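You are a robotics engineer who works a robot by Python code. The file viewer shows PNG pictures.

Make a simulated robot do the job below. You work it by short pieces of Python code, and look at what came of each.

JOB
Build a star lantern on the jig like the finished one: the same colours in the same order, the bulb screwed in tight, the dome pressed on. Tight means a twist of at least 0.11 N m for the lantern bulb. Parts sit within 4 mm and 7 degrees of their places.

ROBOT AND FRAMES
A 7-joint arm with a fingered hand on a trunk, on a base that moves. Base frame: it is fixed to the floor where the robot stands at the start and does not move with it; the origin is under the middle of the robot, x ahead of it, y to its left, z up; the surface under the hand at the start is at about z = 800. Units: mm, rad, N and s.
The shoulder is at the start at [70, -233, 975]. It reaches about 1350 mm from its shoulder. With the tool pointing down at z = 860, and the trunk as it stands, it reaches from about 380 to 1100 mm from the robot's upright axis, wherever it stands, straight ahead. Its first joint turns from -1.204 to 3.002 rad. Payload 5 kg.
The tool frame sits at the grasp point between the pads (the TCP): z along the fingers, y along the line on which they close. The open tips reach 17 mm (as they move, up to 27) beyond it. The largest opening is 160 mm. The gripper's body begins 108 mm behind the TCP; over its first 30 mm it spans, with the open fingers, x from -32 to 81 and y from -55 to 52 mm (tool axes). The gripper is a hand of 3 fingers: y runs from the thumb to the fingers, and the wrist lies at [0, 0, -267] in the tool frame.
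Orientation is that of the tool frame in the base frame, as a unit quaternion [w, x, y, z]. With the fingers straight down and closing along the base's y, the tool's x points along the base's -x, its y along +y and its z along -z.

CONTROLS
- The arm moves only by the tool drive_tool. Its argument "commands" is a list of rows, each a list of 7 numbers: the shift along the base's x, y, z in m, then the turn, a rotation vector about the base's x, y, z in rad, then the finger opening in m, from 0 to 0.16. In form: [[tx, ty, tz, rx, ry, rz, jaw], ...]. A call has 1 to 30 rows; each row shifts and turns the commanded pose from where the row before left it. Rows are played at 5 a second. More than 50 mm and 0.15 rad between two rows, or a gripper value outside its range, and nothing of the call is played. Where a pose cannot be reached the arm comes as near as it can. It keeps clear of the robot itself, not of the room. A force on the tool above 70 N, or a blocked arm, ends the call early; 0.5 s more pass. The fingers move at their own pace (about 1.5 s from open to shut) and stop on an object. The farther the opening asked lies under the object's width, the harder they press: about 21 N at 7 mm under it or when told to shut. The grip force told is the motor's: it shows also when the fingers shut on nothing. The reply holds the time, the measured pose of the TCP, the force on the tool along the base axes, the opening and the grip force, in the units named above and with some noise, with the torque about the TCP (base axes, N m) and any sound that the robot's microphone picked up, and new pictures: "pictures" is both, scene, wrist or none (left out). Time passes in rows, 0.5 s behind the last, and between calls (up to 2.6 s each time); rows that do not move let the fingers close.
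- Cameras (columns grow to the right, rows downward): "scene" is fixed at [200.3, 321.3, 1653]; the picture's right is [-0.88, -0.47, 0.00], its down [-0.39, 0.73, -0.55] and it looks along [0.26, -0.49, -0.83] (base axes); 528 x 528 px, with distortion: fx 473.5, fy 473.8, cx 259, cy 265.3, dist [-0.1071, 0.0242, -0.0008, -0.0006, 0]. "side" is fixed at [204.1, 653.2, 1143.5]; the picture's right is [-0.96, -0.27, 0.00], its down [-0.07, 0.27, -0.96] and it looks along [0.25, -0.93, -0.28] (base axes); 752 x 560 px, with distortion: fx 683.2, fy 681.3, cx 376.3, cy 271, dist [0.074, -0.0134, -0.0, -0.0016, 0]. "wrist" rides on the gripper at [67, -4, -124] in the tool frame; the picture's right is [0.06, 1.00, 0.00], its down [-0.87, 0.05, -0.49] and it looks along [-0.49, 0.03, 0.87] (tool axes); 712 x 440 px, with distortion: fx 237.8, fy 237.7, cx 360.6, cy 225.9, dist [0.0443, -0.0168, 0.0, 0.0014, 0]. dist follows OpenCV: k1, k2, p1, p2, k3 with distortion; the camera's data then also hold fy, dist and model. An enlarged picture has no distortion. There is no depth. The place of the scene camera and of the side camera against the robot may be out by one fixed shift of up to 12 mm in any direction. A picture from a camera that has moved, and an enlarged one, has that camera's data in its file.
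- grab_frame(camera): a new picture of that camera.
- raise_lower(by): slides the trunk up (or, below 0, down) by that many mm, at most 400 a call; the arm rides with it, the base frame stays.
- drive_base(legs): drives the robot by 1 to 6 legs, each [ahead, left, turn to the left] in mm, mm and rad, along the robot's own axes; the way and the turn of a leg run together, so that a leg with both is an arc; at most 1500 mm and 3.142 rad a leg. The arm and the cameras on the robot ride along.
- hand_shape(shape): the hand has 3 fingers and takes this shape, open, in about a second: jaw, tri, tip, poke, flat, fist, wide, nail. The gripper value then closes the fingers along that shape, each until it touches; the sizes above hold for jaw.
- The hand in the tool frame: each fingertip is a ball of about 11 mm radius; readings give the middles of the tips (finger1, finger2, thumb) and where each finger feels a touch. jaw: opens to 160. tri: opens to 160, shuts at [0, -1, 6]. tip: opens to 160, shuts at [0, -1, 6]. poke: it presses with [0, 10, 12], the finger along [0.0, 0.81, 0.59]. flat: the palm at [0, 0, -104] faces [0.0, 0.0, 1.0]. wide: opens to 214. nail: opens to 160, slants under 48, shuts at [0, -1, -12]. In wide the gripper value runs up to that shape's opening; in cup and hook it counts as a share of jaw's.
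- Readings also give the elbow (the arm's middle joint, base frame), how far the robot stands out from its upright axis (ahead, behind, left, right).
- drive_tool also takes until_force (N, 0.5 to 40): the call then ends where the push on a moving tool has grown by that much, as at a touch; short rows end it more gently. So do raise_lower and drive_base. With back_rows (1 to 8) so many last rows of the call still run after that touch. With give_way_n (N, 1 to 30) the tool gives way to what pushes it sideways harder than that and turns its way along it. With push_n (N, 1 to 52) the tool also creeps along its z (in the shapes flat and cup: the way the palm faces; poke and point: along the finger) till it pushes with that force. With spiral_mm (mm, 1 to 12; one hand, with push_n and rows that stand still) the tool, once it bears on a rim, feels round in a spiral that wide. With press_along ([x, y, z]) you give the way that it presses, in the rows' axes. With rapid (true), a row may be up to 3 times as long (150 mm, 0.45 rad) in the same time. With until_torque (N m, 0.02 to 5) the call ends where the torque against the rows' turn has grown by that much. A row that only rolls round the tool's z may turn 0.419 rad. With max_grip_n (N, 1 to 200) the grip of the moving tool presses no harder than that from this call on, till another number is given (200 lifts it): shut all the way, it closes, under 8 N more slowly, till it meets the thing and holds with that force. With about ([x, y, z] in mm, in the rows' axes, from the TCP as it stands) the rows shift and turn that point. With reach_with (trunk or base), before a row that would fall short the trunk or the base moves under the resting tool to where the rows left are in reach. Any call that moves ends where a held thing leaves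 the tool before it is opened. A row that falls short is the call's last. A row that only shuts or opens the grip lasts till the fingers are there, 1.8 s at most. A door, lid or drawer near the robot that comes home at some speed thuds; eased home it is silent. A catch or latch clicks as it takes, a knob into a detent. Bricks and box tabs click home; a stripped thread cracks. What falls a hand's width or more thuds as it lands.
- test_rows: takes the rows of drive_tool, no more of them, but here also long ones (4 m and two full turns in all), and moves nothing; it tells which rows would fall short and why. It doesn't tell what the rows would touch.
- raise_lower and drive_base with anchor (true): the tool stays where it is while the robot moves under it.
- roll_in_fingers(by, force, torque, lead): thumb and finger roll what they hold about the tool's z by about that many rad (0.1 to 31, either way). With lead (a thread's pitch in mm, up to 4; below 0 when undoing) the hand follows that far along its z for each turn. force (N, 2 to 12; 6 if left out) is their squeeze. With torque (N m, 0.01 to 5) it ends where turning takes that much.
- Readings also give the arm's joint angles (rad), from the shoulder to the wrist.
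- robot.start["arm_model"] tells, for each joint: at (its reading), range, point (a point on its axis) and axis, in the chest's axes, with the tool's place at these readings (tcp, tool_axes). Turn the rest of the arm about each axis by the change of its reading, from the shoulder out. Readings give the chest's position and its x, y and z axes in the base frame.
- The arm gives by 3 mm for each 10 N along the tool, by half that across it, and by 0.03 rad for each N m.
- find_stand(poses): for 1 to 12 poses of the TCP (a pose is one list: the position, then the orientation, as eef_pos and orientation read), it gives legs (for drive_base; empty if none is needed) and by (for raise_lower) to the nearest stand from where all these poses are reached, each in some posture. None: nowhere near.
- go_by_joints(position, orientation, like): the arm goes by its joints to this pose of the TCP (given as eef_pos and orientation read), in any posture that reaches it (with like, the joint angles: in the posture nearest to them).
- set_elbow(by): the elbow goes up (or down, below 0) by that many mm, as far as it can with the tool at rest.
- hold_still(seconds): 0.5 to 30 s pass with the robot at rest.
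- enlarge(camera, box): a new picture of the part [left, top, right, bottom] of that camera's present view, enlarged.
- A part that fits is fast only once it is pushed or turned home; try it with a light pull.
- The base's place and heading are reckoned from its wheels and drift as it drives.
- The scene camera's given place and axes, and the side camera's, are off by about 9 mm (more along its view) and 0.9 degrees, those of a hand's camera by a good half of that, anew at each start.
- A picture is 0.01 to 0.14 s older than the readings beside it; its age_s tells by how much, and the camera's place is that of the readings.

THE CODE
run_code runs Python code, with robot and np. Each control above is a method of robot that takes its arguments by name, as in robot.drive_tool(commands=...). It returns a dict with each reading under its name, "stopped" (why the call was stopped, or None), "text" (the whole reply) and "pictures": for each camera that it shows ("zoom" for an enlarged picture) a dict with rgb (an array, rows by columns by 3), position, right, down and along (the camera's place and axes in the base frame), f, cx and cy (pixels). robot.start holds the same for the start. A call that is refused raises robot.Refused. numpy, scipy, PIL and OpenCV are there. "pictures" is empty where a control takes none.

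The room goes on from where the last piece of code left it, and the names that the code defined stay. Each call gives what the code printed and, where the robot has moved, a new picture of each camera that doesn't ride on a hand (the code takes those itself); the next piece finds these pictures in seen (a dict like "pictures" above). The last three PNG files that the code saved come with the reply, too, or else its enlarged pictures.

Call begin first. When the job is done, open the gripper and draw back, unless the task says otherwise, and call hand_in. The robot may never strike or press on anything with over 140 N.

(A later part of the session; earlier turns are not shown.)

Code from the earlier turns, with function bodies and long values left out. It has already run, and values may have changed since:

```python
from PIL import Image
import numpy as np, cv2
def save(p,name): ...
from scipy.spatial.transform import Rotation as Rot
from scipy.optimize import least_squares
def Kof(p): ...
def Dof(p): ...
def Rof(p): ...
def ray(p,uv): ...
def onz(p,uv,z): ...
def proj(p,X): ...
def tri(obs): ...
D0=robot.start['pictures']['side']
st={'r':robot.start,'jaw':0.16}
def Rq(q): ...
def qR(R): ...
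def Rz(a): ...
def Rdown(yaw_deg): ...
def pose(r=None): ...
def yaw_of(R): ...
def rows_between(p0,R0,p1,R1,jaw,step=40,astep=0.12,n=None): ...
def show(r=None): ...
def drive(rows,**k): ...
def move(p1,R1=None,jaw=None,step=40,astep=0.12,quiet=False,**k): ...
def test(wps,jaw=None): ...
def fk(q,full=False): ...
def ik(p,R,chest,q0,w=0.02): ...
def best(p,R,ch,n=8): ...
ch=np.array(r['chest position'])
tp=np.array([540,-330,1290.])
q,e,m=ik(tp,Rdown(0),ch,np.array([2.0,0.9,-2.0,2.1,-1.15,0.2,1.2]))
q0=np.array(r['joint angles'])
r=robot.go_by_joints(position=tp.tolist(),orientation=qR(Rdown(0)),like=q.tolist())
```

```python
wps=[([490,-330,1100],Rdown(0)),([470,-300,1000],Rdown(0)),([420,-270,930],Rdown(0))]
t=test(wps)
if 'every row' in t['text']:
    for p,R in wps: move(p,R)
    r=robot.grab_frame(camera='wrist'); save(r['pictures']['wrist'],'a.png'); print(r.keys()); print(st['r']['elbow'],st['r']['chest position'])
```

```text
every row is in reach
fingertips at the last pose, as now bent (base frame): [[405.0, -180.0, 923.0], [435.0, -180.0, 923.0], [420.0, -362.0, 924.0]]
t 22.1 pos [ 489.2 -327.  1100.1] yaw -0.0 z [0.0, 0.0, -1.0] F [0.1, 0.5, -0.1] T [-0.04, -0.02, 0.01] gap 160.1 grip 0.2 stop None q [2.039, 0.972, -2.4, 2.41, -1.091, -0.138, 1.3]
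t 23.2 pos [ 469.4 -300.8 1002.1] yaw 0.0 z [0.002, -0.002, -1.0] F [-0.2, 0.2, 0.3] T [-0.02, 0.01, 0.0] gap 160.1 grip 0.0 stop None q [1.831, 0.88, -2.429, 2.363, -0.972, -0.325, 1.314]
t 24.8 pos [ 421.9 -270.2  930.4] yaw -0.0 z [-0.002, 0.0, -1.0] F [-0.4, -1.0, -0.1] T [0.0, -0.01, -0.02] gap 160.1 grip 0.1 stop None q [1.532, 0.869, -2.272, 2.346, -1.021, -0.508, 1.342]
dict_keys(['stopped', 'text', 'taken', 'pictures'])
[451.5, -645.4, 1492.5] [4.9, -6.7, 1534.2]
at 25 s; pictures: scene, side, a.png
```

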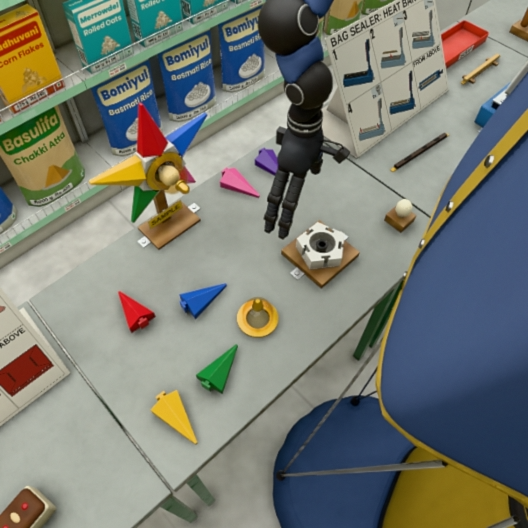

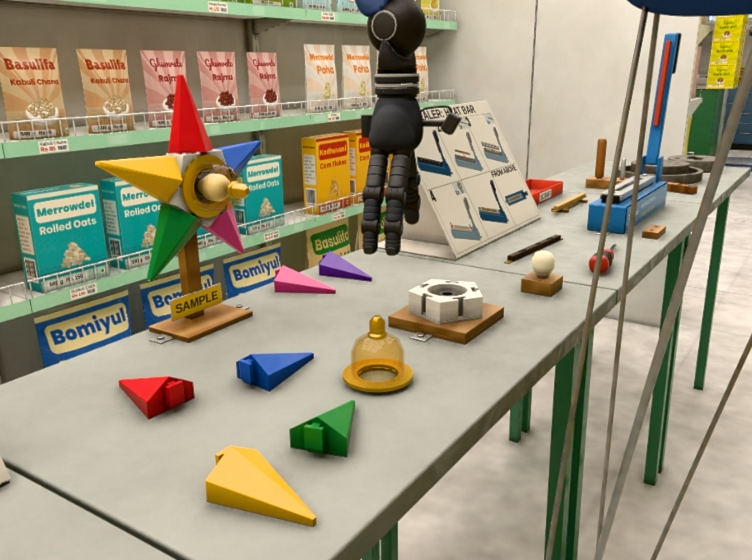

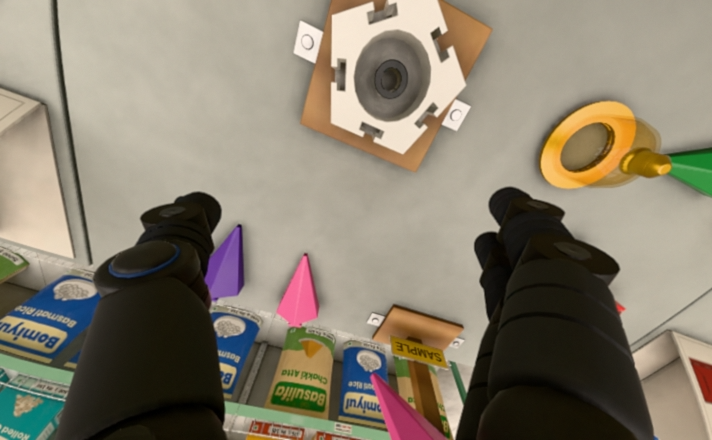

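```python
def rest(n=3):
    ps=[];Rs=[]
    for i in range(n):
        r=robot.hold_still(seconds=0.5); st['r']=r; p,R=pose(r); ps.append(p);Rs.append(R)
    return np.mean(ps,0),Rot.from_matrix(Rs).mean().as_matrix(),np.array(ps)
p,R,ps=rest(5);print(ps)
for i in range(3):
    w=robot.grab_frame(camera='wrist')['pictures']['wrist'];print(w['position'],w['along'].tolist(),R.T@(w['position']-p))
def turn_to(p1,yaw,jaw=None,**k):
    # move with explicit yaw unwrapped via joint 7
    p0,R0=pose(); y0=yaw_of(R0)
    ycur=st.get('yaw',y0); y0=y0+360*round((ycur-y0)/360)
    n=max(1,int(np.ceil(abs(yaw-y0)/120)))
    for i in range(1,n+1):
        r=move(p0+(np.array(p1)-p0)*i/n,Rdown(y0+(yaw-y0)*i/n),jaw=jaw,astep=0.14,quiet=(i<n),**k)
        if r['stopped']: show(); break
    st['yaw']=yaw
    return r
st['yaw']=0
def boxaround(w,X,rad):
    c=proj(w,X)[0]; 
    d=np.linalg.norm(np.array(X)-w['position']); h=rad/d*w['f']*1.15
    hw=h*712/440
    l=int(np.clip(c[0]-hw,0,712-2*hw)); t=int(np.clip(c[1]-h,0,440-2*h))
    return [l,t,int(l+2*hw),int(t+2*h)]
def shot(X,rad,n=2):
    p,R,_=rest(n)
    w=robot.grab_frame(camera='wrist')['pictures']['wrist']
    z=robot.enlarge(camera='wrist',box=boxaround(w,X,rad))['pictures']['zoom']
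    return dict(p=p,R=R,w=w,z=z,q=st['r']['joint angles'])
HUB=np.array([358,-268,840.])
views=[]
for y in [0,-70]:
    a=np.radians(y)
    turn_to([HUB[0]+20*np.cos(a),HUB[1]+20*np.sin(a),890],y)
    views.append(shot(HUB,55))
save(views[0]['z'],'a.png');save(views[1]['z'],'b.png');save(views[1]['w'],'c.png')
print({a:b for a,b in views[0]['z'].items() if a!='rgb'})
```

```text
[[ 421.7 -270.4  930.4]
 [ 421.7 -270.4  930.3]
 [ 421.7 -270.4  930.3]
 [ 421.7 -270.4  930.4]
 [ 421.7 -270.4  930.4]]
[ 356.1 -275.5 1054.1] [0.4891, 0.0325, -0.8716] [  65.85   -5.1  -123.61]
[ 356.1 -275.5 1054.1] [0.4891, 0.0325, -0.8716] [  65.85   -5.1  -123.61]
[ 356.1 -275.5 1054.1] [0.4891, 0.0325, -0.8716] [  65.85   -5.1  -123.61]
t 28.6 pos [ 379.6 -270.1  887.7] yaw -0.0 z [-0.002, 0.0, -1.0] F [0.4, -0.6, -0.4] T [-0.02, 0.01, 0.0] gap 160.1 grip 0.1 stop None q [1.33, 0.915, -2.166, 2.342, -1.052, -0.635, 1.304]
t 31.9 pos [ 361.7 -288.3  889.5] yaw -69.8 z [-0.003, -0.0, -1.0] F [-0.1, -1.4, -0.1] T [-0.01, 0.0, 0.02] gap 160.1 grip 0.1 stop None q [1.281, 0.981, -2.122, 2.361, -1.072, -0.661, 2.475]
{'position': array([ 312.2, -275.4, 1013.3]), 'right': array([-0.06,  1.  ,  0.  ]), 'down': array([0.87, 0.05, 0.49]), 'along': array([ 0.49,  0.03, -0.87]), 'f': 632.7, 'cx': 344.1, 'cy': 384.5, 'age_s': 0.052}
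at 33 s; pictures: scene, side, a.png, b.png, c.png
```

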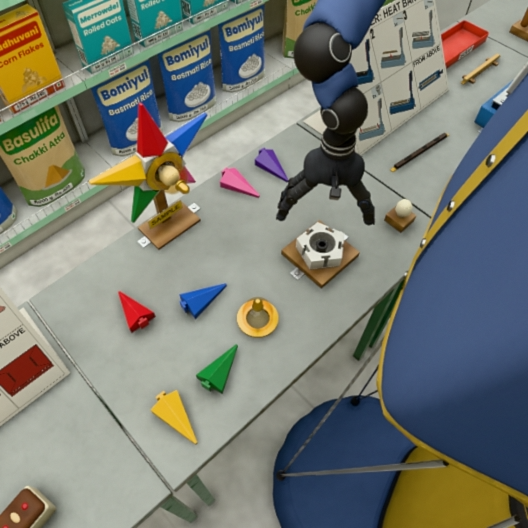

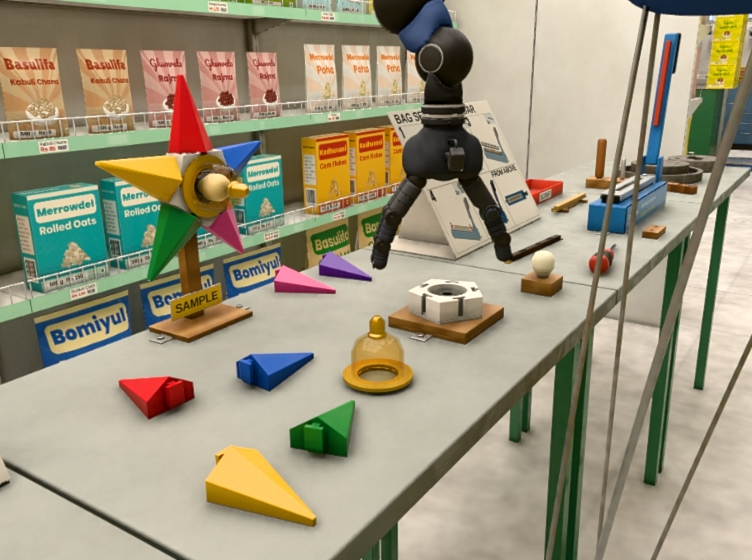

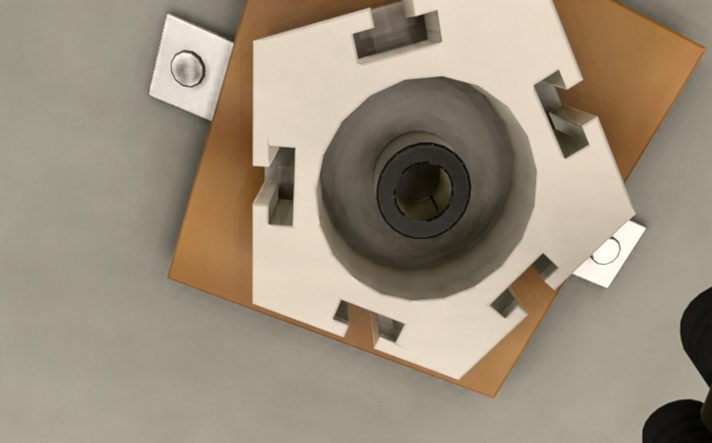

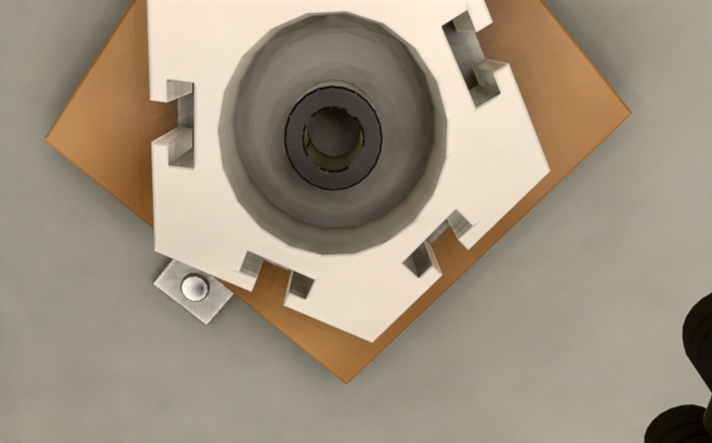

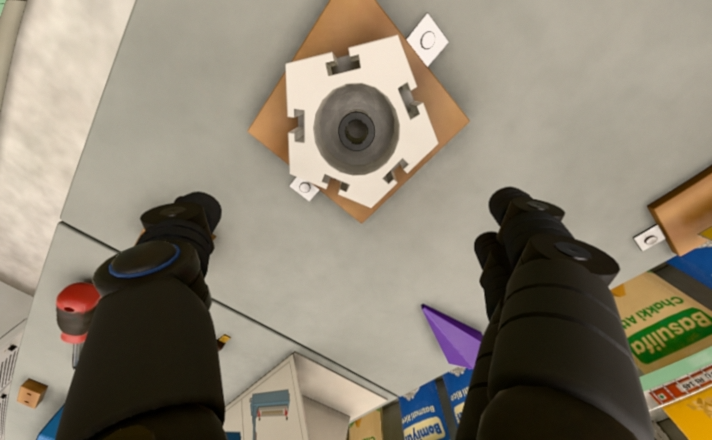

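```python
print(tri([(views[0]['z'],(254,41)),(views[1]['z'],(155,251))]),tri([(views[0]['z'],(253,303)),(views[1]['z'],(372,342))]))
X,e=tri([(views[0]['z'],(424,190)),(views[1]['z'],(333,137))]);print(X,e)
print(onz(views[0]['z'],[(427,187)],840),onz(views[1]['z'],[(333,132)],840))
HUB=np.array([345,-258,842.])
def shot(X,rad,n=1):
    p,R,_=rest(n)
    w=robot.grab_frame(camera='wrist')['pictures']['wrist']
    z=robot.enlarge(camera='wrist',box=boxaround(w,X,rad))['pictures']['zoom']
    return dict(p=p,R=R,w=w,z=z,q=st['r']['joint angles'])
views=[]
for y,d,z in [(-70,20,890),(-20,-20,900),(30,20,890),(85,-10,920),(140,20,890),(185,0,880),(230,20,890)]:
    a=np.radians(y)
    r=turn_to([HUB[0]+d*np.cos(a),HUB[1]+d*np.sin(a),z],y)
    if r['stopped']: break
    views.append(shot(HUB,66))
save(views[1]['z'],'a.png');save(views[3]['z'],'b.png');save(views[-1]['z'],'c.png')
```

```text
(array([ 313.89, -292.95,  857.81]), [2.2350744858974885, 2.2350744858975933]) (array([ 374.57, -293.75,  857.66]), [2.088995995657154, 2.0889959956570605])
[ 344.61 -251.17  849.19] [2.3470405722844356, 2.347040572284315]
[[ 347.74 -250.39  840.  ]] [[ 342.5  -250.02  840.  ]]
t 33.7 pos [ 353.8 -276.7  891.6] yaw -70.0 z [0.005, 0.004, -1.0] F [1.1, 0.0, 0.2] T [0.01, 0.03, 0.0] gap 160.1 grip 0.0 stop None q [1.292, 0.956, -2.145, 2.389, -1.073, -0.688, 2.527]
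t 35.9 pos [ 328.  -249.1  900.2] yaw -19.8 z [0.002, 0.002, -1.0] F [-0.2, -0.1, 1.1] T [0.03, 0.0, 0.0] gap 160.1 grip 0.0 stop None q [1.297, 0.866, -2.18, 2.445, -1.119, -0.735, 1.81]
t 38.3 pos [ 358.3 -248.1  889.9] yaw 30.0 z [0.001, -0.004, -1.0] F [-0.1, 0.5, 0.4] T [0.01, -0.02, 0.01] gap 160.1 grip 0.1 stop None q [1.319, 0.852, -2.176, 2.379, -1.089, -0.677, 0.888]
t 40.8 pos [ 345.3 -268.1  921.4] yaw 84.9 z [0.0, 0.008, -1.0] F [0.1, 0.1, -0.3] T [0.02, 0.03, 0.03] gap 160.1 grip 0.0 stop None q [1.339, 0.937, -2.136, 2.454, -1.143, -0.66, -0.073]
t 43.2 pos [ 329.4 -243.4  888.2] yaw 140.0 z [-0.001, -0.002, -1.0] F [-1.2, 0.9, 0.4] T [-0.03, -0.01, -0.01] gap 160.1 grip 0.1 stop None q [1.255, 0.852, -2.161, 2.402, -1.107, -0.742, -1.005]
t 45.2 pos [ 345.2 -258.9  879.1] yaw -174.6 z [-0.004, 0.01, -1.0] F [-0.7, 0.0, 0.6] T [0.01, 0.01, 0.0] gap 160.1 grip 0.0 stop None q [1.285, 0.895, -2.182, 2.374, -1.042, -0.703, -1.899]
t 47.5 pos [ 332.2 -274.   890. ] yaw -129.7 z [0.006, 0.005, -1.0] F [-0.5, -0.1, 0.4] T [-0.03, 0.01, -0.03] gap 160.1 grip 0.1 stop None q [1.262, 0.951, -2.15, 2.412, -1.079, -0.733, -2.69]
at 48 s; pictures: scene, side, a.png, b.png, c.png
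```

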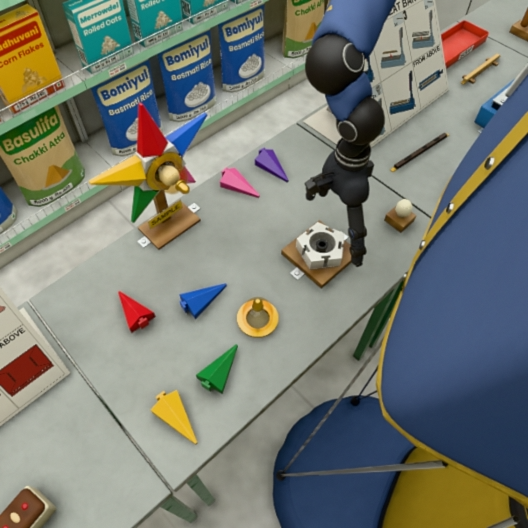

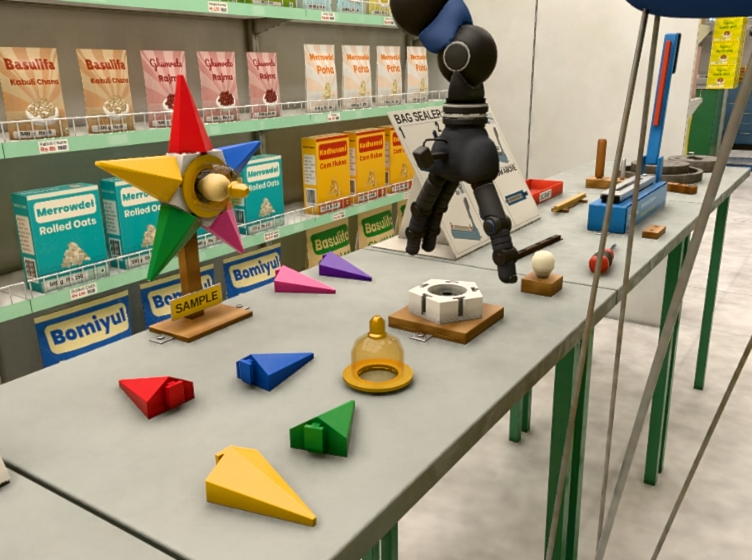

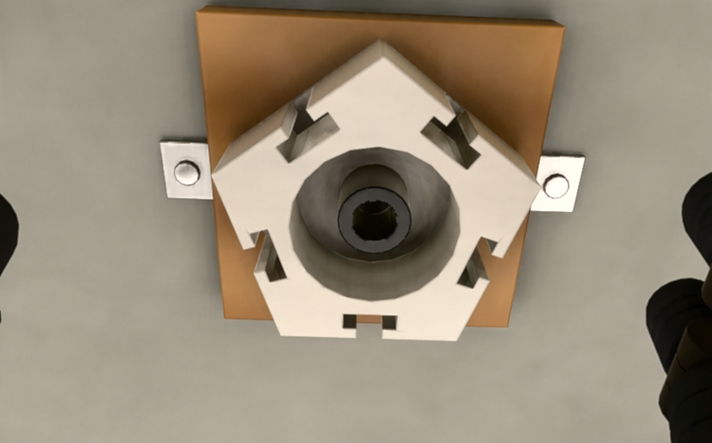

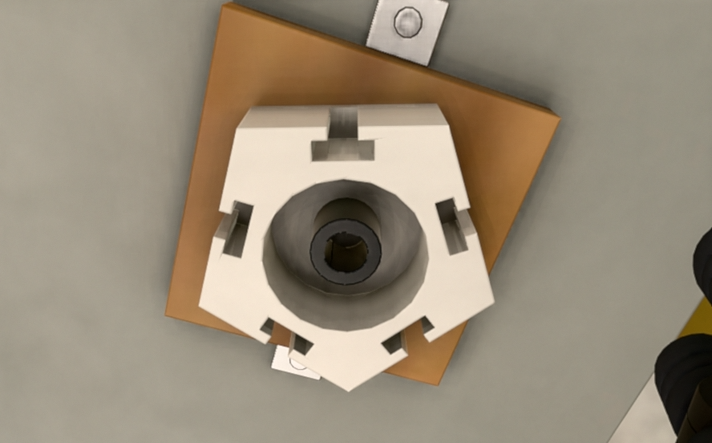

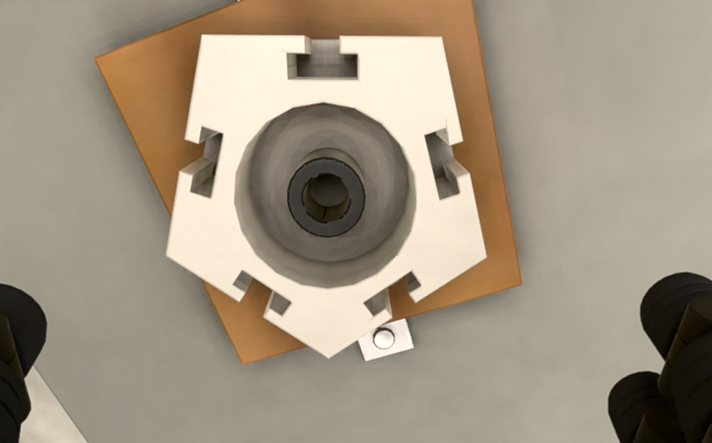

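```python
from scipy.ndimage import map_coordinates, gaussian_filter
for v in views:
    w=v['z'];print(v['R'].T@(w['position']-v['p']), Rot.from_matrix(v['R'].T@Rof(w)).as_rotvec().round(4).tolist())
cpos0=np.mean([v['R'].T@(v['z']['position']-v['p']) for v in views],0)
cR0=Rot.from_matrix([v['R'].T@Rof(v['z']) for v in views]).mean().as_matrix()
CAL=np.zeros(6)
def cam(v,key='z',cal=None):
    cal=CAL if cal is None else cal
    w=dict(v[key]); Rc=v['R']@Rot.from_rotvec(cal[3:6]/1000).as_matrix()@cR0
    w['position']=v['p']+v['R']@(cpos0+cal[:3]); w['right'],w['down'],w['along']=Rc.T
    return w
def pent(h):
    cx,cy,cz,th,ap=h[:5]
    a=np.radians(th+36+72*np.arange(5)); Rr=ap/np.cos(np.radians(36))
    return np.c_[cx+Rr*np.cos(a),cy+Rr*np.sin(a),np.full(5,cz)]
obs={1:[(381,55),(214,178),(281,335),(457,340),(539,189)],3:[(237,127),(199,305),(349,391),(494,302),(448,125)],6:[(201,35),(166,255),(329,358),(486,257),(442,37)]}
h0=np.array([345,-254,850,-21,42.])
idx={}
for k,o in obs.items():
    pr=proj(cam(views[k]),pent(h0)); idx[k]=[int(np.argmin(np.linalg.norm(pr-np.array(u),axis=1))) for u in o]
print(idx)
def f(x):
    return np.concatenate([(proj(cam(views[k],cal=x[5:]),pent(x[:5])[idx[k]])-np.array(o)).ravel() for k,o in obs.items()]+[x[5:8]/5,x[8:]/10])
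s=least_squares(f,np.r_[h0,np.zeros(6)]);print(s.x,s.fun)
```

```text
[  66.66   -4.88 -124.61] [-0.4119, -0.3871, 1.4716]
[  68.2    -6.56 -125.35] [-0.4106, -0.3858, 1.4716]
[  66.82   -6.03 -124.68] [-0.4109, -0.3899, 1.4741]
[  66.97   -5.13 -123.37] [-0.4104, -0.3854, 1.4718]
[  67.09   -4.07 -124.26] [-0.4104, -0.3889, 1.4707]
[  67.16   -4.41 -124.07] [-0.4146, -0.3858, 1.4714]
[  67.19   -4.48 -126.67] [-0.4142, -0.386, 1.4734]
{1: [2, 3, 4, 0, 1], 3: [4, 0, 1, 2, 3], 6: [1, 2, 3, 4, 0]}
[ 346.22 -248.27  854.46  -21.04   42.27   -0.83    9.07    1.12    9.05    0.09   44.  ] [ 1.09  1.37 -3.41 -2.84 -0.62 -0.08 -1.03  0.52  1.16 -2.11  0.24  2.85  1.39 -0.19 -0.33 -1.44 -0.63 -0.46 -1.53  1.57  0.99 -0.15  0.11  0.34
  0.17  0.78  2.05  0.55  0.08 -0.92 -0.17  1.81  0.22  0.91  0.01  4.4 ]
at 48 s; pictures: none, as the robot has not moved
```

```python
def camP(v,key='z',cal=None):
    # use the picture's own pose, with a correction in the tool frame
    cal=CAL if cal is None else cal
    w=dict(v[key]); Rt=Rof(w)@cR0.T
    Rc=Rt@Rot.from_rotvec(cal[3:6]/1000).as_matrix()@cR0
    w['position']=np.array(w['position'])+Rt@cal[:3]; w['right'],w['down'],w['along']=Rc.T
    return w
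def f(x):
    return np.concatenate([(proj(camP(views[k],cal=x[5:]),pent(x[:5])[idx[k]])-np.array(o)).ravel() for k,o in obs.items()]+[x[5:8]/5,x[8:]/5])
s=least_squares(f,np.r_[h0,np.zeros(6)]);print(s.x,s.fun)
h=s.x[:5];c6=camP(views[6],cal=s.x[5:])
Xs=onz(c6,[(288,53),(288,79),(358,79),(358,53),(305,35),(304,53),(339,35),(340,53),(323,104),(325,288),(235,195),(416,195)],h[2])
print((Xs-h[:3])@Rz(np.radians(h[3]+72)))
```

```text
[ 345.21 -248.7   855.52  -18.75   42.32   -0.52    4.87    0.75    0.88   -4.15    2.76] [ 1.92  2.35 -3.15 -1.89 -0.49  0.5  -1.09  0.56  1.24 -1.54 -0.59  1.31 -0.11  0.49 -0.21 -0.42  0.99 -0.38  0.39  0.01  1.2   0.49  0.46 -0.05
 -0.06 -0.93  0.33 -0.83 -1.1  -0.09 -0.1   0.97  0.15  0.18 -0.83  0.55]
[[ 38.52   8.89   0.  ]
 [ 32.5    9.24   0.  ]
 [ 32.59  -9.43   0.  ]
 [ 38.61  -9.38   0.  ]
 [ 42.57   4.29   0.  ]
 [ 38.54   4.72   0.  ]
 [ 42.61  -4.46   0.  ]
 [ 38.59  -4.68   0.  ]
 [ 26.51   0.06   0.  ]
 [-26.94   0.76   0.  ]
 [  2.16  26.55   0.  ]
 [  2.39 -26.71   0.  ]]
at 48 s; pictures: none, as the robot has not moved
```

```python
def hub_segs(h):
    cx,cy,cz,th,ap,wn,tl,wh,dh=h[:9]
    S=ap*np.tan(np.radians(36)); segs=[]
    for k in range(5):
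        Rk=Rz(np.radians(th+72*k))
        L=[((ap,wn/2),(ap,S)),((ap,-S),(ap,-wn/2)),((ap-tl-dh,-wh/2),(ap-tl-dh,wh/2)),((ap-tl-dh,wh/2),(ap-tl,wh/2)),((ap-tl-dh,-wh/2),(ap-tl,-wh/2)),
           ((ap-tl,wn/2),(ap-tl,wh/2)),((ap-tl,-wn/2),(ap-tl,-wh/2)),((ap-tl,wn/2),(ap,wn/2)),((ap-tl,-wn/2),(ap,-wn/2))]
        for a,b in L: segs.append((Rk@[*a,0]+h[:3],Rk@[*b,0]+h[:3]))
    return np.array(segs)
def samples(segs,spacing=1.5,margin=0.8):
    out=[]
    for i,(a,b) in enumerate(segs):
        L=np.linalg.norm(b-a); n=max(1,int((L-2*margin)/spacing))
        for t in (np.linspace(margin/L,1-margin/L,n) if n>1 else [0.5]): out.append((i,t))
    o=np.array(out); return o[:,0].astype(int),o[:,1]
def segpts(segs,I,T): return segs[I,0]*(1-T[:,None])+segs[I,1]*T[:,None]
def find_edges(c,segs,I,T,rng_=5,thr=4,sig=0.8):
    im=np.asarray(c['rgb'],float); im=np.stack([gaussian_filter(im[...,k],sig) for k in range(3)],-1)
    u=proj(c,segpts(segs,I,T)); u2=proj(c,segpts(segs,I,T+0.01)); d=u2-u; d/=np.linalg.norm(d,axis=1)[:,None]; n=np.c_[-d[:,1],d[:,0]]
    s=np.arange(-rng_,rng_+0.01,0.25)
    prof=0
    for off in (-1,0,1):
        xy=u[:,None,:]+n[:,None,:]*s[None,:,None]+off*d[:,None,:]
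        prof=prof+np.stack([map_coordinates(im[...,k],[xy[...,1],xy[...,0]],order=1,mode='nearest') for k in range(3)],-1)/3
    g=np.linalg.norm(np.gradient(prof,0.25,axis=1),axis=-1)/np.sqrt(3); g=gaussian_filter(g,(0,1.5))
    j=g.argmax(1); H,W=im.shape[:2]
    ok=(j>0)&(j<len(s)-1)&(g.max(1)>thr)&(u[:,0]>4)&(u[:,0]<W-4)&(u[:,1]>4)&(u[:,1]<H-4)
    return u+n*s[j][:,None],n,ok
def draw(c,segs,name,scale=2,col=(255,0,255),pts=None):
    im=cv2.resize(np.asarray(c['rgb']).astype(np.uint8),None,fx=scale,fy=scale,interpolation=cv2.INTER_CUBIC)
    for a,b in segs:
        u=(proj(c,[a,b])+0.5)*scale-0.5
        if np.abs(u).max()<1e4: cv2.line(im,tuple(int(round(x*16)) for x in u[0]),tuple(int(round(x*16)) for x in u[1]),col,1,cv2.LINE_AA,4)
    if pts is not None:
        for u in (proj(c,pts)+0.5)*scale-0.5: cv2.circle(im,(int(u[0]),int(u[1])),3,(0,255,255),1)
    Image.fromarray(im).save(name)
def fit_hub(vs,camf,x0,iters=(8,5,3,2),prior=(5,8)):
    x=x0.copy(); I,T=samples(hub_segs(x[:9]))
    for rg in iters:
        E=[find_edges(camf(v,cal=x[9:]),hub_segs(x[:9]),I,T,rg) for v in vs]
        def f(x,split=False):
            X=segpts(hub_segs(x[:9]),I,T)
            o=[(((proj(camf(v,cal=x[9:]),X)-e)*n).sum(1))[ok] for v,(e,n,ok) in zip(vs,E)]
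            return o if split else np.concatenate(o+[x[9:12]/prior[0],x[12:]/prior[1]])
        s=least_squares(f,x,loss='soft_l1',f_scale=0.5); x=s.x
    print(x,[ (len(o),round(float(np.median(np.abs(o))),2)) for o in f(x,True)])
    return x
x0=np.r_[h,9,4,18.6,6,s.x[5:]]
xP=fit_hub(views,camP,x0)
xE=fit_hub(views,cam,x0)
draw(camP(views[1],cal=xP[9:]),hub_segs(xP),'a.png');draw(camP(views[4],cal=xP[9:]),hub_segs(xP),'b.png')
```

```text
[ 346.13 -247.74  822.01  -18.27   44.99    9.54    4.17   19.72    6.4     3.64    5.61   24.1     5.98   -3.92   -5.19] [(133, 0.41), (263, 0.17), (183, 0.58), (112, 0.3), (127, 0.89), (262, 0.28), (155, 0.34)]
[ 345.94 -246.55  862.47  -19.91   45.73    9.76    4.21   20.1     6.55    4.94    6.9   -18.79    4.99   -7.65   21.01] [(176, 0.47), (68, 0.3), (262, 0.33), (252, 0.27), (241, 0.17), (265, 0.23), (185, 0.36)]
at 48 s; pictures: a.png, b.png
```

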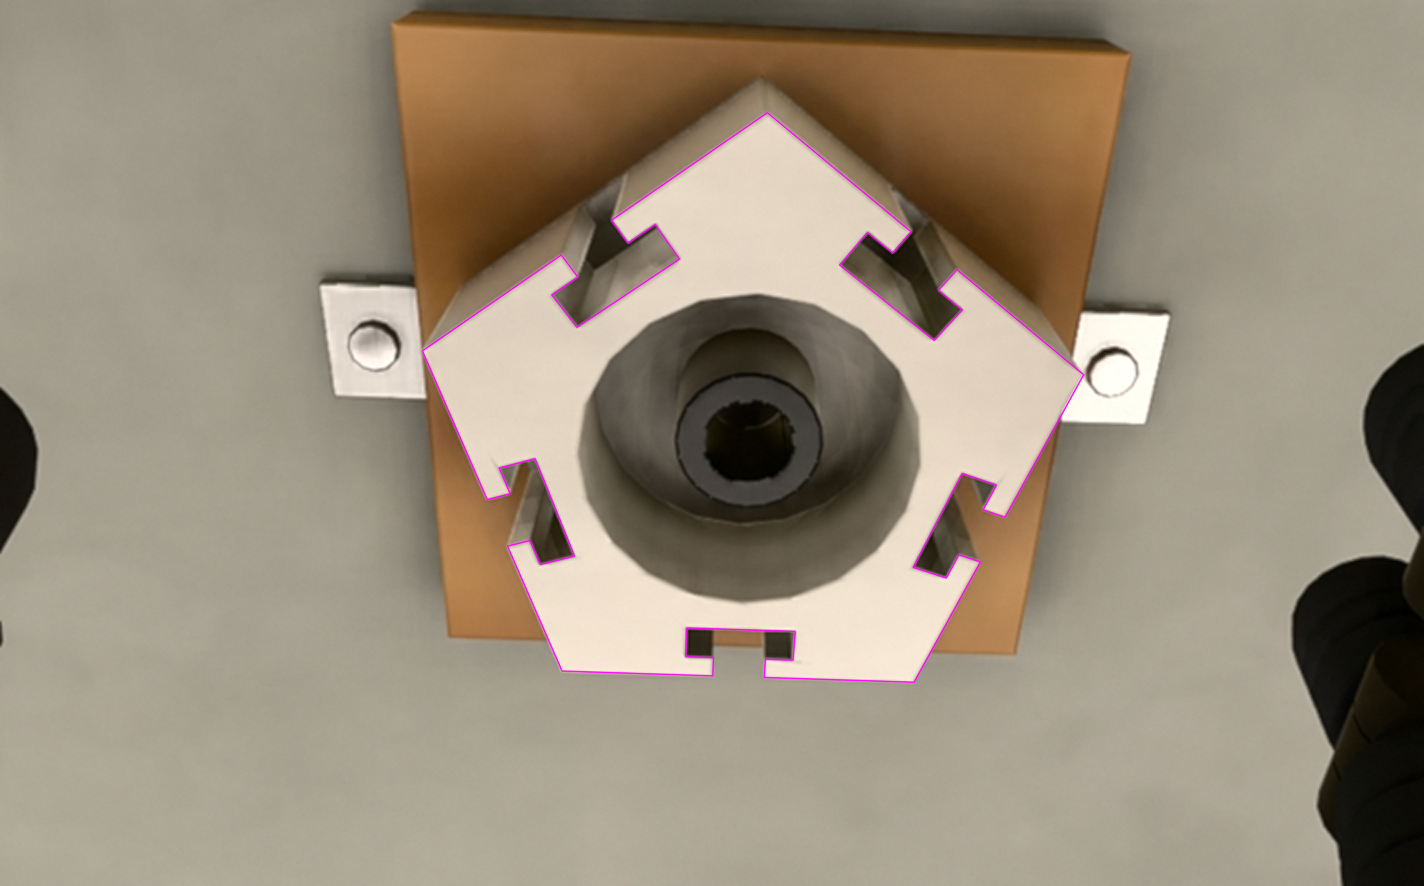

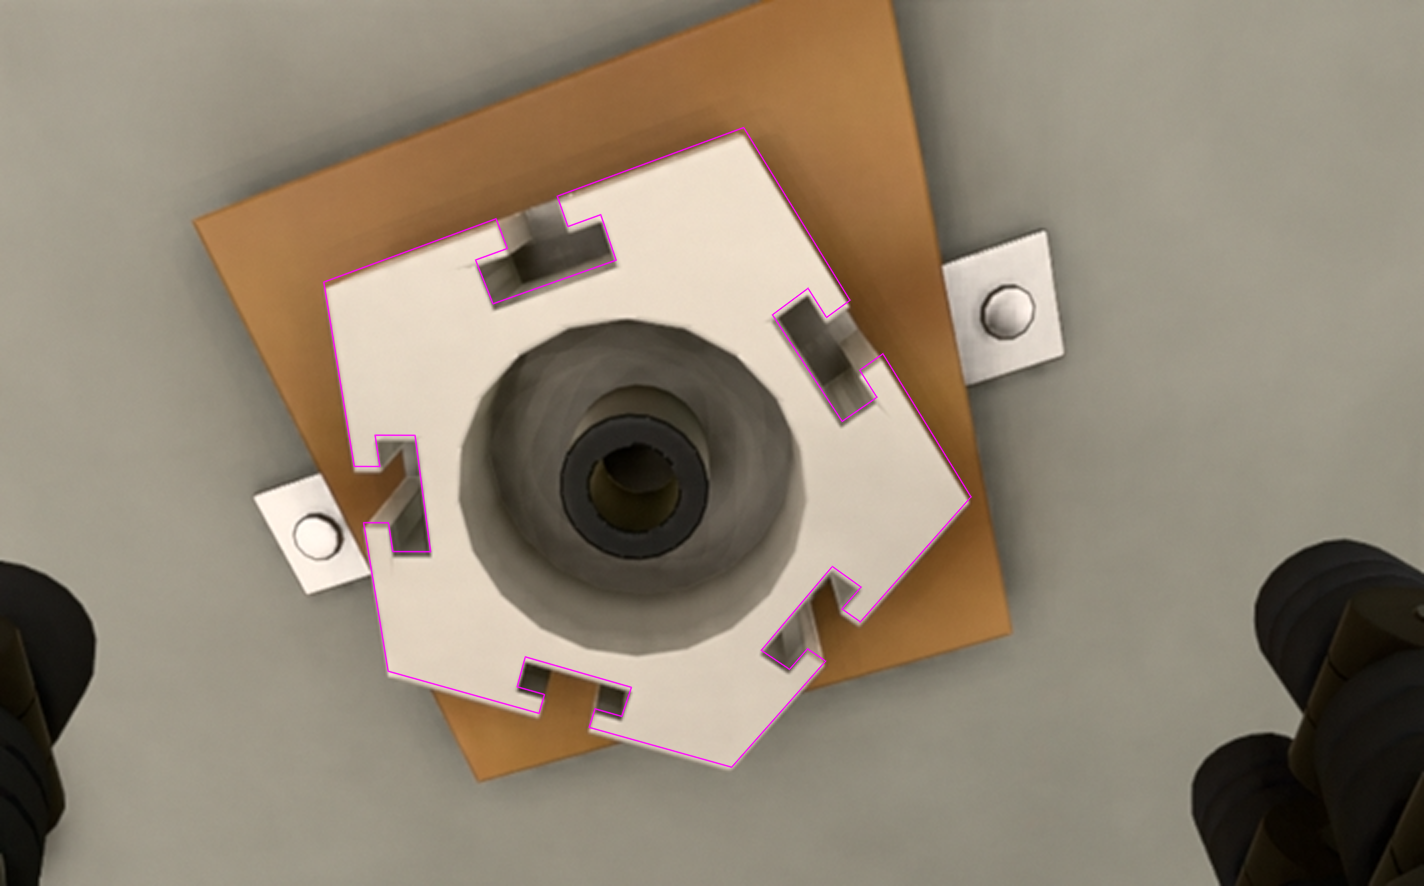

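```python
def shot(X,rad,n=1):
    p,R,_=rest(n)
    w=robot.grab_frame(camera='wrist')['pictures']['wrist']
    z=robot.enlarge(camera='wrist',box=boxaround(w,X,rad))['pictures']['zoom']
    return dict(p=p,R=R,w=w,z=z,q=st['r']['joint angles'],r=st['r'])
HUB=np.array([346,-248,848.])
def Rtilt(yaw,tx=0,ty=0): return Rdown(yaw)@Rot.from_rotvec(np.radians([tx,ty,0])).as_matrix()
turn_to([346,-248,900],180)
plan=[((400,-248,900),180,0,0),((400,-180,920),180,0,0),((400,-320,920),180,0,0),((346,-270,895),120,0,0),((346,-310,930),90,0,0),((410,-250,930),90,0,0),((346,-250,885),90,0,15),((346,-250,900),90,15,0),((346,-250,900),90,-15,0),((360,-250,880),20,0,0),((370,-190,915),0,0,0),((370,-310,915),0,0,0),((380,-250,900),0,0,15)]
for p,y,tx,ty in plan:
    r=move(p,Rtilt(y,tx,ty),astep=0.12); st['yaw']=y
    if r['stopped']: break
    views.append(shot(HUB,66))
move((380,-250,910),Rdown(0))
```

```text
t 49.8 pos [ 347.9 -247.9  900.4] yaw 179.8 z [-0.004, 0.002, -1.0] F [0.2, 0.7, 0.0] T [-0.02, 0.02, 0.04] gap 160.1 grip 0.1 stop None q [1.281, 0.88, -2.117, 2.41, -1.143, -0.684, -1.705]
t 50.7 pos [ 400.  -250.6  900.9] yaw 179.9 z [-0.002, -0.004, -1.0] F [0.3, 0.9, -0.4] T [0.01, 0.0, -0.02] gap 160.1 grip 0.1 stop None q [1.311, 0.878, -2.073, 2.335, -1.148, -0.599, -1.766]
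t 52.0 pos [ 398.7 -179.7  920.2] yaw -179.8 z [0.0, -0.002, -1.0] F [-0.5, -0.1, -0.8] T [0.0, -0.03, 0.01] gap 160.1 grip 0.1 stop None q [1.328, 0.705, -2.053, 2.361, -1.23, -0.583, -1.546]
t 53.8 pos [ 401.  -317.5  920.5] yaw 179.8 z [-0.002, 0.002, -1.0] F [0.4, 0.1, -0.9] T [0.0, -0.01, -0.01] gap 160.1 grip 0.1 stop None q [1.344, 1.063, -2.068, 2.346, -1.114, -0.555, -1.958]
t 56.5 pos [ 345.9 -270.7  895.7] yaw 120.0 z [0.001, -0.005, -1.0] F [-0.4, 0.6, 0.0] T [0.01, 0.01, -0.02] gap 160.1 grip 0.1 stop None q [1.253, 0.944, -2.094, 2.403, -1.136, -0.698, -0.74]
t 58.4 pos [ 346.1 -310.2  929.3] yaw 89.7 z [0.0, 0.006, -1.0] F [-0.5, -0.1, 0.3] T [0.0, 0.03, 0.01] gap 160.1 grip 0.1 stop None q [1.288, 1.082, -2.061, 2.442, -1.143, -0.641, -0.316]
t 59.9 pos [ 412.5 -250.2  928.7] yaw 89.8 z [-0.003, 0.003, -1.0] F [0.1, 0.0, -0.5] T [0.0, 0.0, 0.0] gap 160.1 grip 0.0 stop None q [1.34, 0.902, -2.023, 2.361, -1.197, -0.543, -0.18]
t 61.5 pos [ 344.8 -249.4  887.7] yaw 89.8 z [-0.0, -0.261, -0.965] F [-0.3, -0.6, -0.5] T [0.01, -0.04, -0.02] gap 160.1 grip 0.0 stop None q [1.281, 0.567, -2.196, 2.358, -1.477, -0.653, 0.353]
t 64.1 pos [ 344.7 -250.4  900. ] yaw 90.0 z [0.261, 0.0, -0.965] F [0.1, -0.5, -0.1] T [-0.01, 0.01, -0.03] gap 160.1 grip 0.0 stop None q [1.201, 0.881, -2.196, 2.477, -1.056, -1.112, -0.152]
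t 66.5 pos [ 347.3 -248.9  899.2] yaw 90.1 z [-0.262, 0.001, -0.965] F [-0.2, -0.8, 0.2] T [0.0, 0.02, -0.02] gap 160.1 grip 0.0 stop None q [1.323, 0.846, -2.105, 2.279, -1.155, -0.325, -0.211]
t 69.6 pos [ 360.4 -249.5  881.3] yaw 20.0 z [-0.002, -0.0, -1.0] F [0.5, -0.1, 0.6] T [-0.02, 0.01, 0.02] gap 160.1 grip 0.1 stop None q [1.227, 0.887, -2.084, 2.347, -1.115, -0.693, 1.005]
t 71.1 pos [ 368.3 -190.7  914.4] yaw -0.7 z [0.004, -0.008, -1.0] F [-0.7, 1.1, -0.4] T [-0.02, 0.02, 0.0] gap 160.1 grip 0.0 stop None q [1.278, 0.723, -2.058, 2.393, -1.251, -0.651, 1.637]
t 72.6 pos [ 368.2 -311.7  913.2] yaw -0.0 z [0.0, 0.002, -1.0] F [-0.4, -0.2, 0.4] T [0.04, -0.02, 0.0] gap 160.1 grip 0.0 stop None q [1.271, 1.068, -2.053, 2.377, -1.11, -0.625, 1.196]
t 74.1 pos [ 382.3 -249.   897.9] yaw 0.2 z [-0.26, 0.008, -0.966] F [-0.5, 0.1, 0.0] T [-0.02, 0.02, 0.01] gap 160.1 grip 0.0 stop None q [1.29, 0.862, -2.014, 2.22, -1.199, -0.284, 1.307]
t 75.9 pos [ 381.2 -250.9  913.1] yaw -0.1 z [-0.002, 0.0, -1.0] F [-0.9, 0.2, 0.3] T [0.02, 0.0, -0.05] gap 160.1 grip 0.0 stop None q [1.29, 0.892, -2.056, 2.377, -1.18, -0.625, 1.407]
at 76 s; pictures: scene, side, 126_zoom.png, 130_zoom.png, 134_zoom.png
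```

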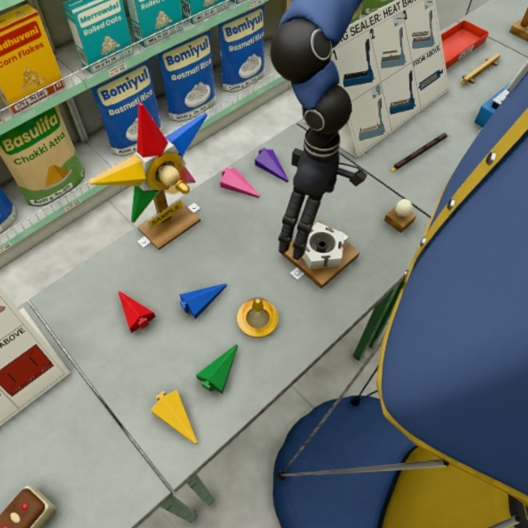

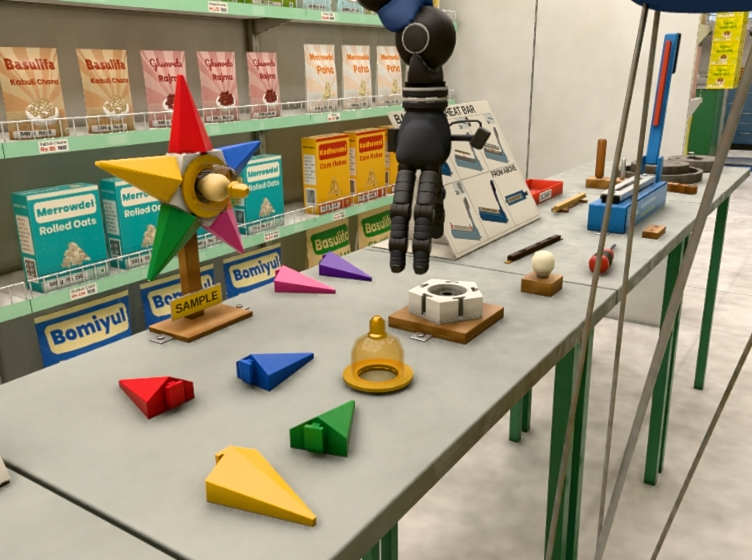

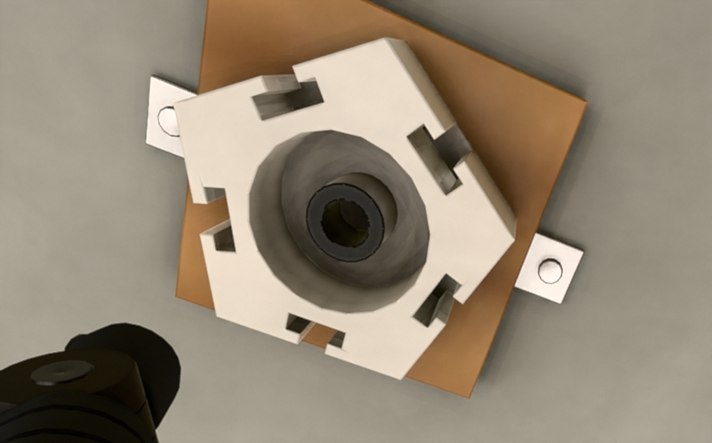

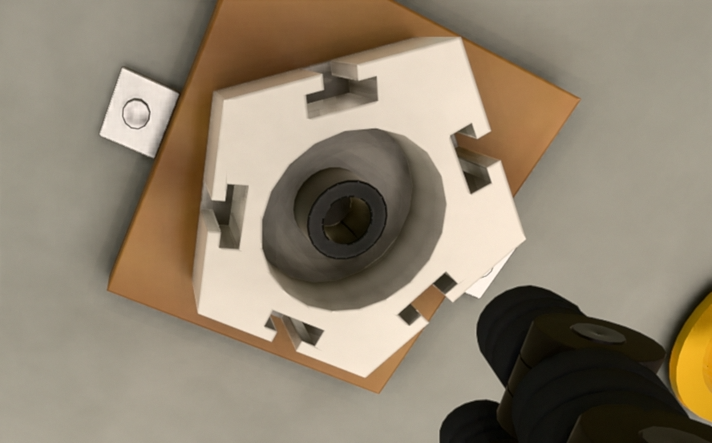

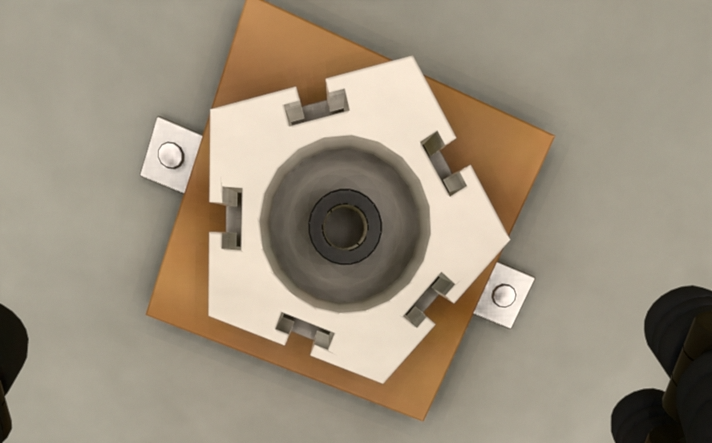

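```python
def gradmag(c,sig=1.5):
    im=np.asarray(c['rgb'],float); g=0
    for k in range(3): g=g+gaussian_filter(im[...,k],sig,order=(0,1))**2+gaussian_filter(im[...,k],sig,order=(1,0))**2
    return np.sqrt(g/3)
def pert(c,d,about):
    # move camera by rigid transform (d[:3] mm, d[3:] mrad) about a point
    Rr=Rot.from_rotvec(np.array(d[3:6])/1000).as_matrix(); w=dict(c)
    w['position']=about+Rr@(c['position']-about)+d[:3]; w['right'],w['down'],w['along']=(Rr@Rof(c)).T
    return w
def pnp(c,segs,about,search=25,prior=None,iters=(6,4,2.5,1.5)):
    I,T=samples(segs); X=segpts(segs,I,T); g=np.minimum(gradmag(c),12)
    bestv=(-1,None)
    for sc in (0.94,0.97,1,1.03,1.06):
        u=proj(c,X); m=u.mean(0); u=m+(u-m)*sc
        for dx in range(-search,search+1,2):
            for dy in range(-search,search+1,2):
                val=map_coordinates(g,[u[:,1]+dy,u[:,0]+dx],order=0,mode='constant').mean()
                if val>bestv[0]: bestv=(val,u+[dx,dy])
    d=least_squares(lambda d:np.r_[(proj(pert(c,d,about),X)-bestv[1]).ravel(),d[3:]*1],np.zeros(6)).x
    for rg in iters:
        e,n,ok=find_edges(pert(c,d,about),segs,I,T,rg)
        s=least_squares(lambda d:np.r_[((proj(pert(c,d,about),X)-e)*n).sum(1)[ok],d[3:]/50],d,loss='soft_l1',f_scale=0.3); d=s.x
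    return pert(c,d,about),d,ok.sum(),np.median(np.abs(s.fun))
hN=np.array([346,-248,846,-18.3,45,9.55,4.17,19.75,6.42])
for v in views:
    v['c'],d,n,e=pnp(camP(v,cal=np.array([0,5,0,0,0,0.])),hub_segs(hN),hN[:3]); print(d,n,round(e,2))
```

```text
[-1.67  2.08  0.97 -0.45  2.6   6.95] 288 0.01
[-2.91  0.84  0.28 -2.31 -1.44  6.26] 287 0.02
[-3.19 -1.91  0.37  0.25 -2.92  8.85] 284 0.02
[ 0.97 -3.34  1.67 -1.23  2.31  7.42] 286 0.01
[ 2.98 -2.64  0.34  0.34  2.6   6.86] 264 0.13
[2.95 0.3  0.85 2.88 1.92 5.9 ] 288 0.01
[ 1.52  1.39 -0.79  0.53  3.19  6.82] 288 0.02
[ 4.38  0.92  0.62 -1.76 -1.46  6.73] 288 0.01
[ 4.38  2.07  1.04  2.   -0.73  6.06] 289 0.05
[ 4.56 -1.36  1.29  1.24 -1.2   6.64] 288 0.04
[ 2.71 -3.74  0.15 -1.36  0.94  9.55] 285 0.02
[ 1.04 -4.06  1.17 -1.97  0.77  8.54] 288 0.03
[ 2.38 -3.82  0.29  0.28  3.44  6.95] 287 0.01
[ 1.38 -3.44  1.14  0.02 -0.91  9.1 ] 287 0.02
[-0.85 -4.16  0.86 -0.35  0.76  7.74] 286 0.01
[-0.07 -4.48  0.49  1.    3.64  8.81] 286 0.01
[-1.71 -2.9   0.21  1.08 -4.29  7.13] 286 0.01
[-3.08  0.7   0.69 -2.3  -2.55  7.03] 285 0.0
[-2.15 -2.35  0.28 -0.27 -0.34  7.63] 282 0.02
[-2.27 -0.85  0.98 -1.79 -1.78  6.34] 290 0.01
at 76 s; pictures: none, as the robot has not moved
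```

```python
def find_edges(c,segs,I,T,rng_=5,thr=4,sig=0.8):
    im=np.asarray(c['rgb'],float); im=np.stack([gaussian_filter(im[...,k],sig) for k in range(3)],-1)
    u=proj(c,segpts(segs,I,T)); u2=proj(c,segpts(segs,I,T+0.01)); d=u2-u; d/=np.linalg.norm(d,axis=1)[:,None]+1e-12; n=np.c_[-d[:,1],d[:,0]]
    s=np.arange(-rng_,rng_+0.01,0.25)
    prof=0
    for off in (-1,0,1):
        xy=u[:,None,:]+n[:,None,:]*s[None,:,None]+off*d[:,None,:]
        prof=prof+np.stack([map_coordinates(im[...,k],[xy[...,1],xy[...,0]],order=1,mode='nearest') for k in range(3)],-1)/3
    g=np.linalg.norm(np.gradient(prof,0.25,axis=1),axis=-1)/np.sqrt(3); g=gaussian_filter(g,(0,2))
    j=g.argmax(1); H,W=im.shape[:2]
    ok=(j>0)&(j<len(s)-1)&(g.max(1)>thr)&(u[:,0]>4)&(u[:,0]<W-4)&(u[:,1]>4)&(u[:,1]<H-4)
    jj=np.clip(j,1,len(s)-2); ar=np.arange(len(j)); a,b,cc=g[ar,jj-1],g[ar,jj],g[ar,jj+1]
    ds=np.clip(0.5*(a-cc)/(a-2*b+cc-1e-9),-1,1)*0.25
    return u+n*(s[jj]+ds)[:,None],n,ok
for v in views:
    v['c'],d,n,e=pnp(v['c'],hub_segs(hN),hN[:3],search=0,iters=(3,2,2)); print(n,round(e,2),end='; ')
print()
def srcP(v): 
    w=v['z'];Rt=Rof(w)@cR0.T; return np.array(w['position'])-Rt@np.array([67,-4,-124.]),Rt
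def srcE(v): return v['p'],v['R']
def srcF(v):
    r=v.get('r',views[-1]['r']); a,B=fk(np.array(v['q'])); C=np.array(r['chest axes']).T
    return C@a+r['chest position'],C@B
def handeye(vs,src):
    # unknown: hub shift(3), hub rot(3), scale, cam pos(3), cam rot(3); residual: hub centre + rotation mismatch
    def f(x):
        o=[]
        for v in vs:
            p,R=src(v); Rc=R@Rot.from_rotvec(x[10:13]/1000).as_matrix()@cR0; pc=p+R@(np.array([67,-4,-124.])+x[7:10])
            Rv=Rof(v['c']); hc=Rv.T@(hN[:3]-v['c']['position'])*(1+x[6]/1000)
            o.append(np.r_[pc+Rc@hc-hN[:3]-x[:3],0.25*(Rot.from_matrix(Rc@Rv.T).as_rotvec()*1000-x[3:6])])
        return np.array(o).ravel()
    s=least_squares(f,np.zeros(13)); res=s.fun.reshape(-1,6)
    cov=np.linalg.inv(s.jac.T@s.jac)*np.mean(s.fun**2)
    print(src.__name__,s.x,'\n sd',np.sqrt(np.diag(cov)),'\n rms',np.sqrt((res**2).mean(0))*[1,1,1,4,4,4]); return s.x,res
xp,rp=handeye(views,srcP);xe,re=handeye(views,srcE);xf,rf=handeye(views[7:],srcF)
print(np.c_[rp[:,:3],re[:,:3]])
```

```text
289 0.08; 288 0.09; 287 0.08; 287 0.08; 265 0.09; 290 0.05; 286 0.08; 287 0.08; 290 0.12; 289 0.11; 285 0.08; 288 0.09; 289 0.07; 286 0.06; 287 0.07; 288 0.09; 288 0.08; 285 0.07; 286 0.08; 290 0.07; 
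srcP [ -0.1    0.37   1.45   0.35  -0.25 -10.79 -19.94   2.01   4.81   1.65   0.34  -0.67   3.49] 
 sd [0.11 0.11 0.87 0.42 0.42 2.04 2.25 0.21 0.19 0.95 0.42 0.42 2.01] 
 rms [0.56 0.51 0.45 1.39 1.97 0.95]
srcE [  0.1    1.07  -0.15   0.27   0.11  -7.05 -18.49   1.98   3.89   2.26   0.32  -1.06   0.17] 
 sd [0.12 0.12 0.96 0.46 0.46 2.23 2.47 0.23 0.21 1.05 0.46 0.46 2.2 ] 
 rms [0.6  0.49 0.54 1.69 2.19 1.07]
srcF [ -0.94   2.49   3.28  -3.39  -2.2   -9.42 -20.06   1.45   4.37   1.43  -0.42  -0.45   2.69] 
 sd [0.21 0.2  1.16 0.73 0.73 2.91 3.36 0.36 0.31 1.29 0.73 0.72 2.86] 
 rms [0.54 0.67 0.9  1.71 1.85 1.15]
[[ 0.43 -0.1  -0.64  0.28 -0.56 -0.5 ]
 [-0.65 -0.69  0.23  1.42 -0.13 -0.22]
 [ 0.94 -0.53 -0.09 -0.35  0.19 -0.06]
 [-0.55 -0.75 -0.71 -1.19 -0.83  0.82]
 [-0.35  0.56 -0.08 -0.51  0.23  0.38]
 [ 0.43 -0.11 -0.76 -0.08 -0.1  -0.08]
 [ 0.12  0.51  1.11 -0.76  0.06 -0.83]
 [ 0.1  -0.62 -0.08 -0.44 -0.04 -0.83]
 [-0.19 -0.36 -0.07  0.86  0.13 -0.02]
 [ 0.16  0.23 -0.31  0.77  1.54  0.69]
 [-0.41  0.31  0.33 -0.34 -0.21 -0.16]
 [-0.18 -0.87 -0.01 -0.47 -0.24 -0.49]
 [-0.41  0.33  0.79  0.62  0.65 -0.4 ]
 [-0.75  0.08 -0.06  0.14  0.27  0.95]
 [ 1.21  0.49 -0.24  0.19 -0.75 -0.3 ]
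 [ 0.94  0.74 -0.16  0.08 -0.36  0.14]
 [-0.8   0.9  -0.11 -0.12  0.17  1.08]
 [ 0.14 -0.34  0.08  0.39 -0.16  0.27]
 [-0.34  0.2   0.48 -0.38  0.15 -0.07]
 [ 0.17 -0.    0.3  -0.11 -0.03 -0.38]]
at 76 s; pictures: none, as the robot has not moved
```

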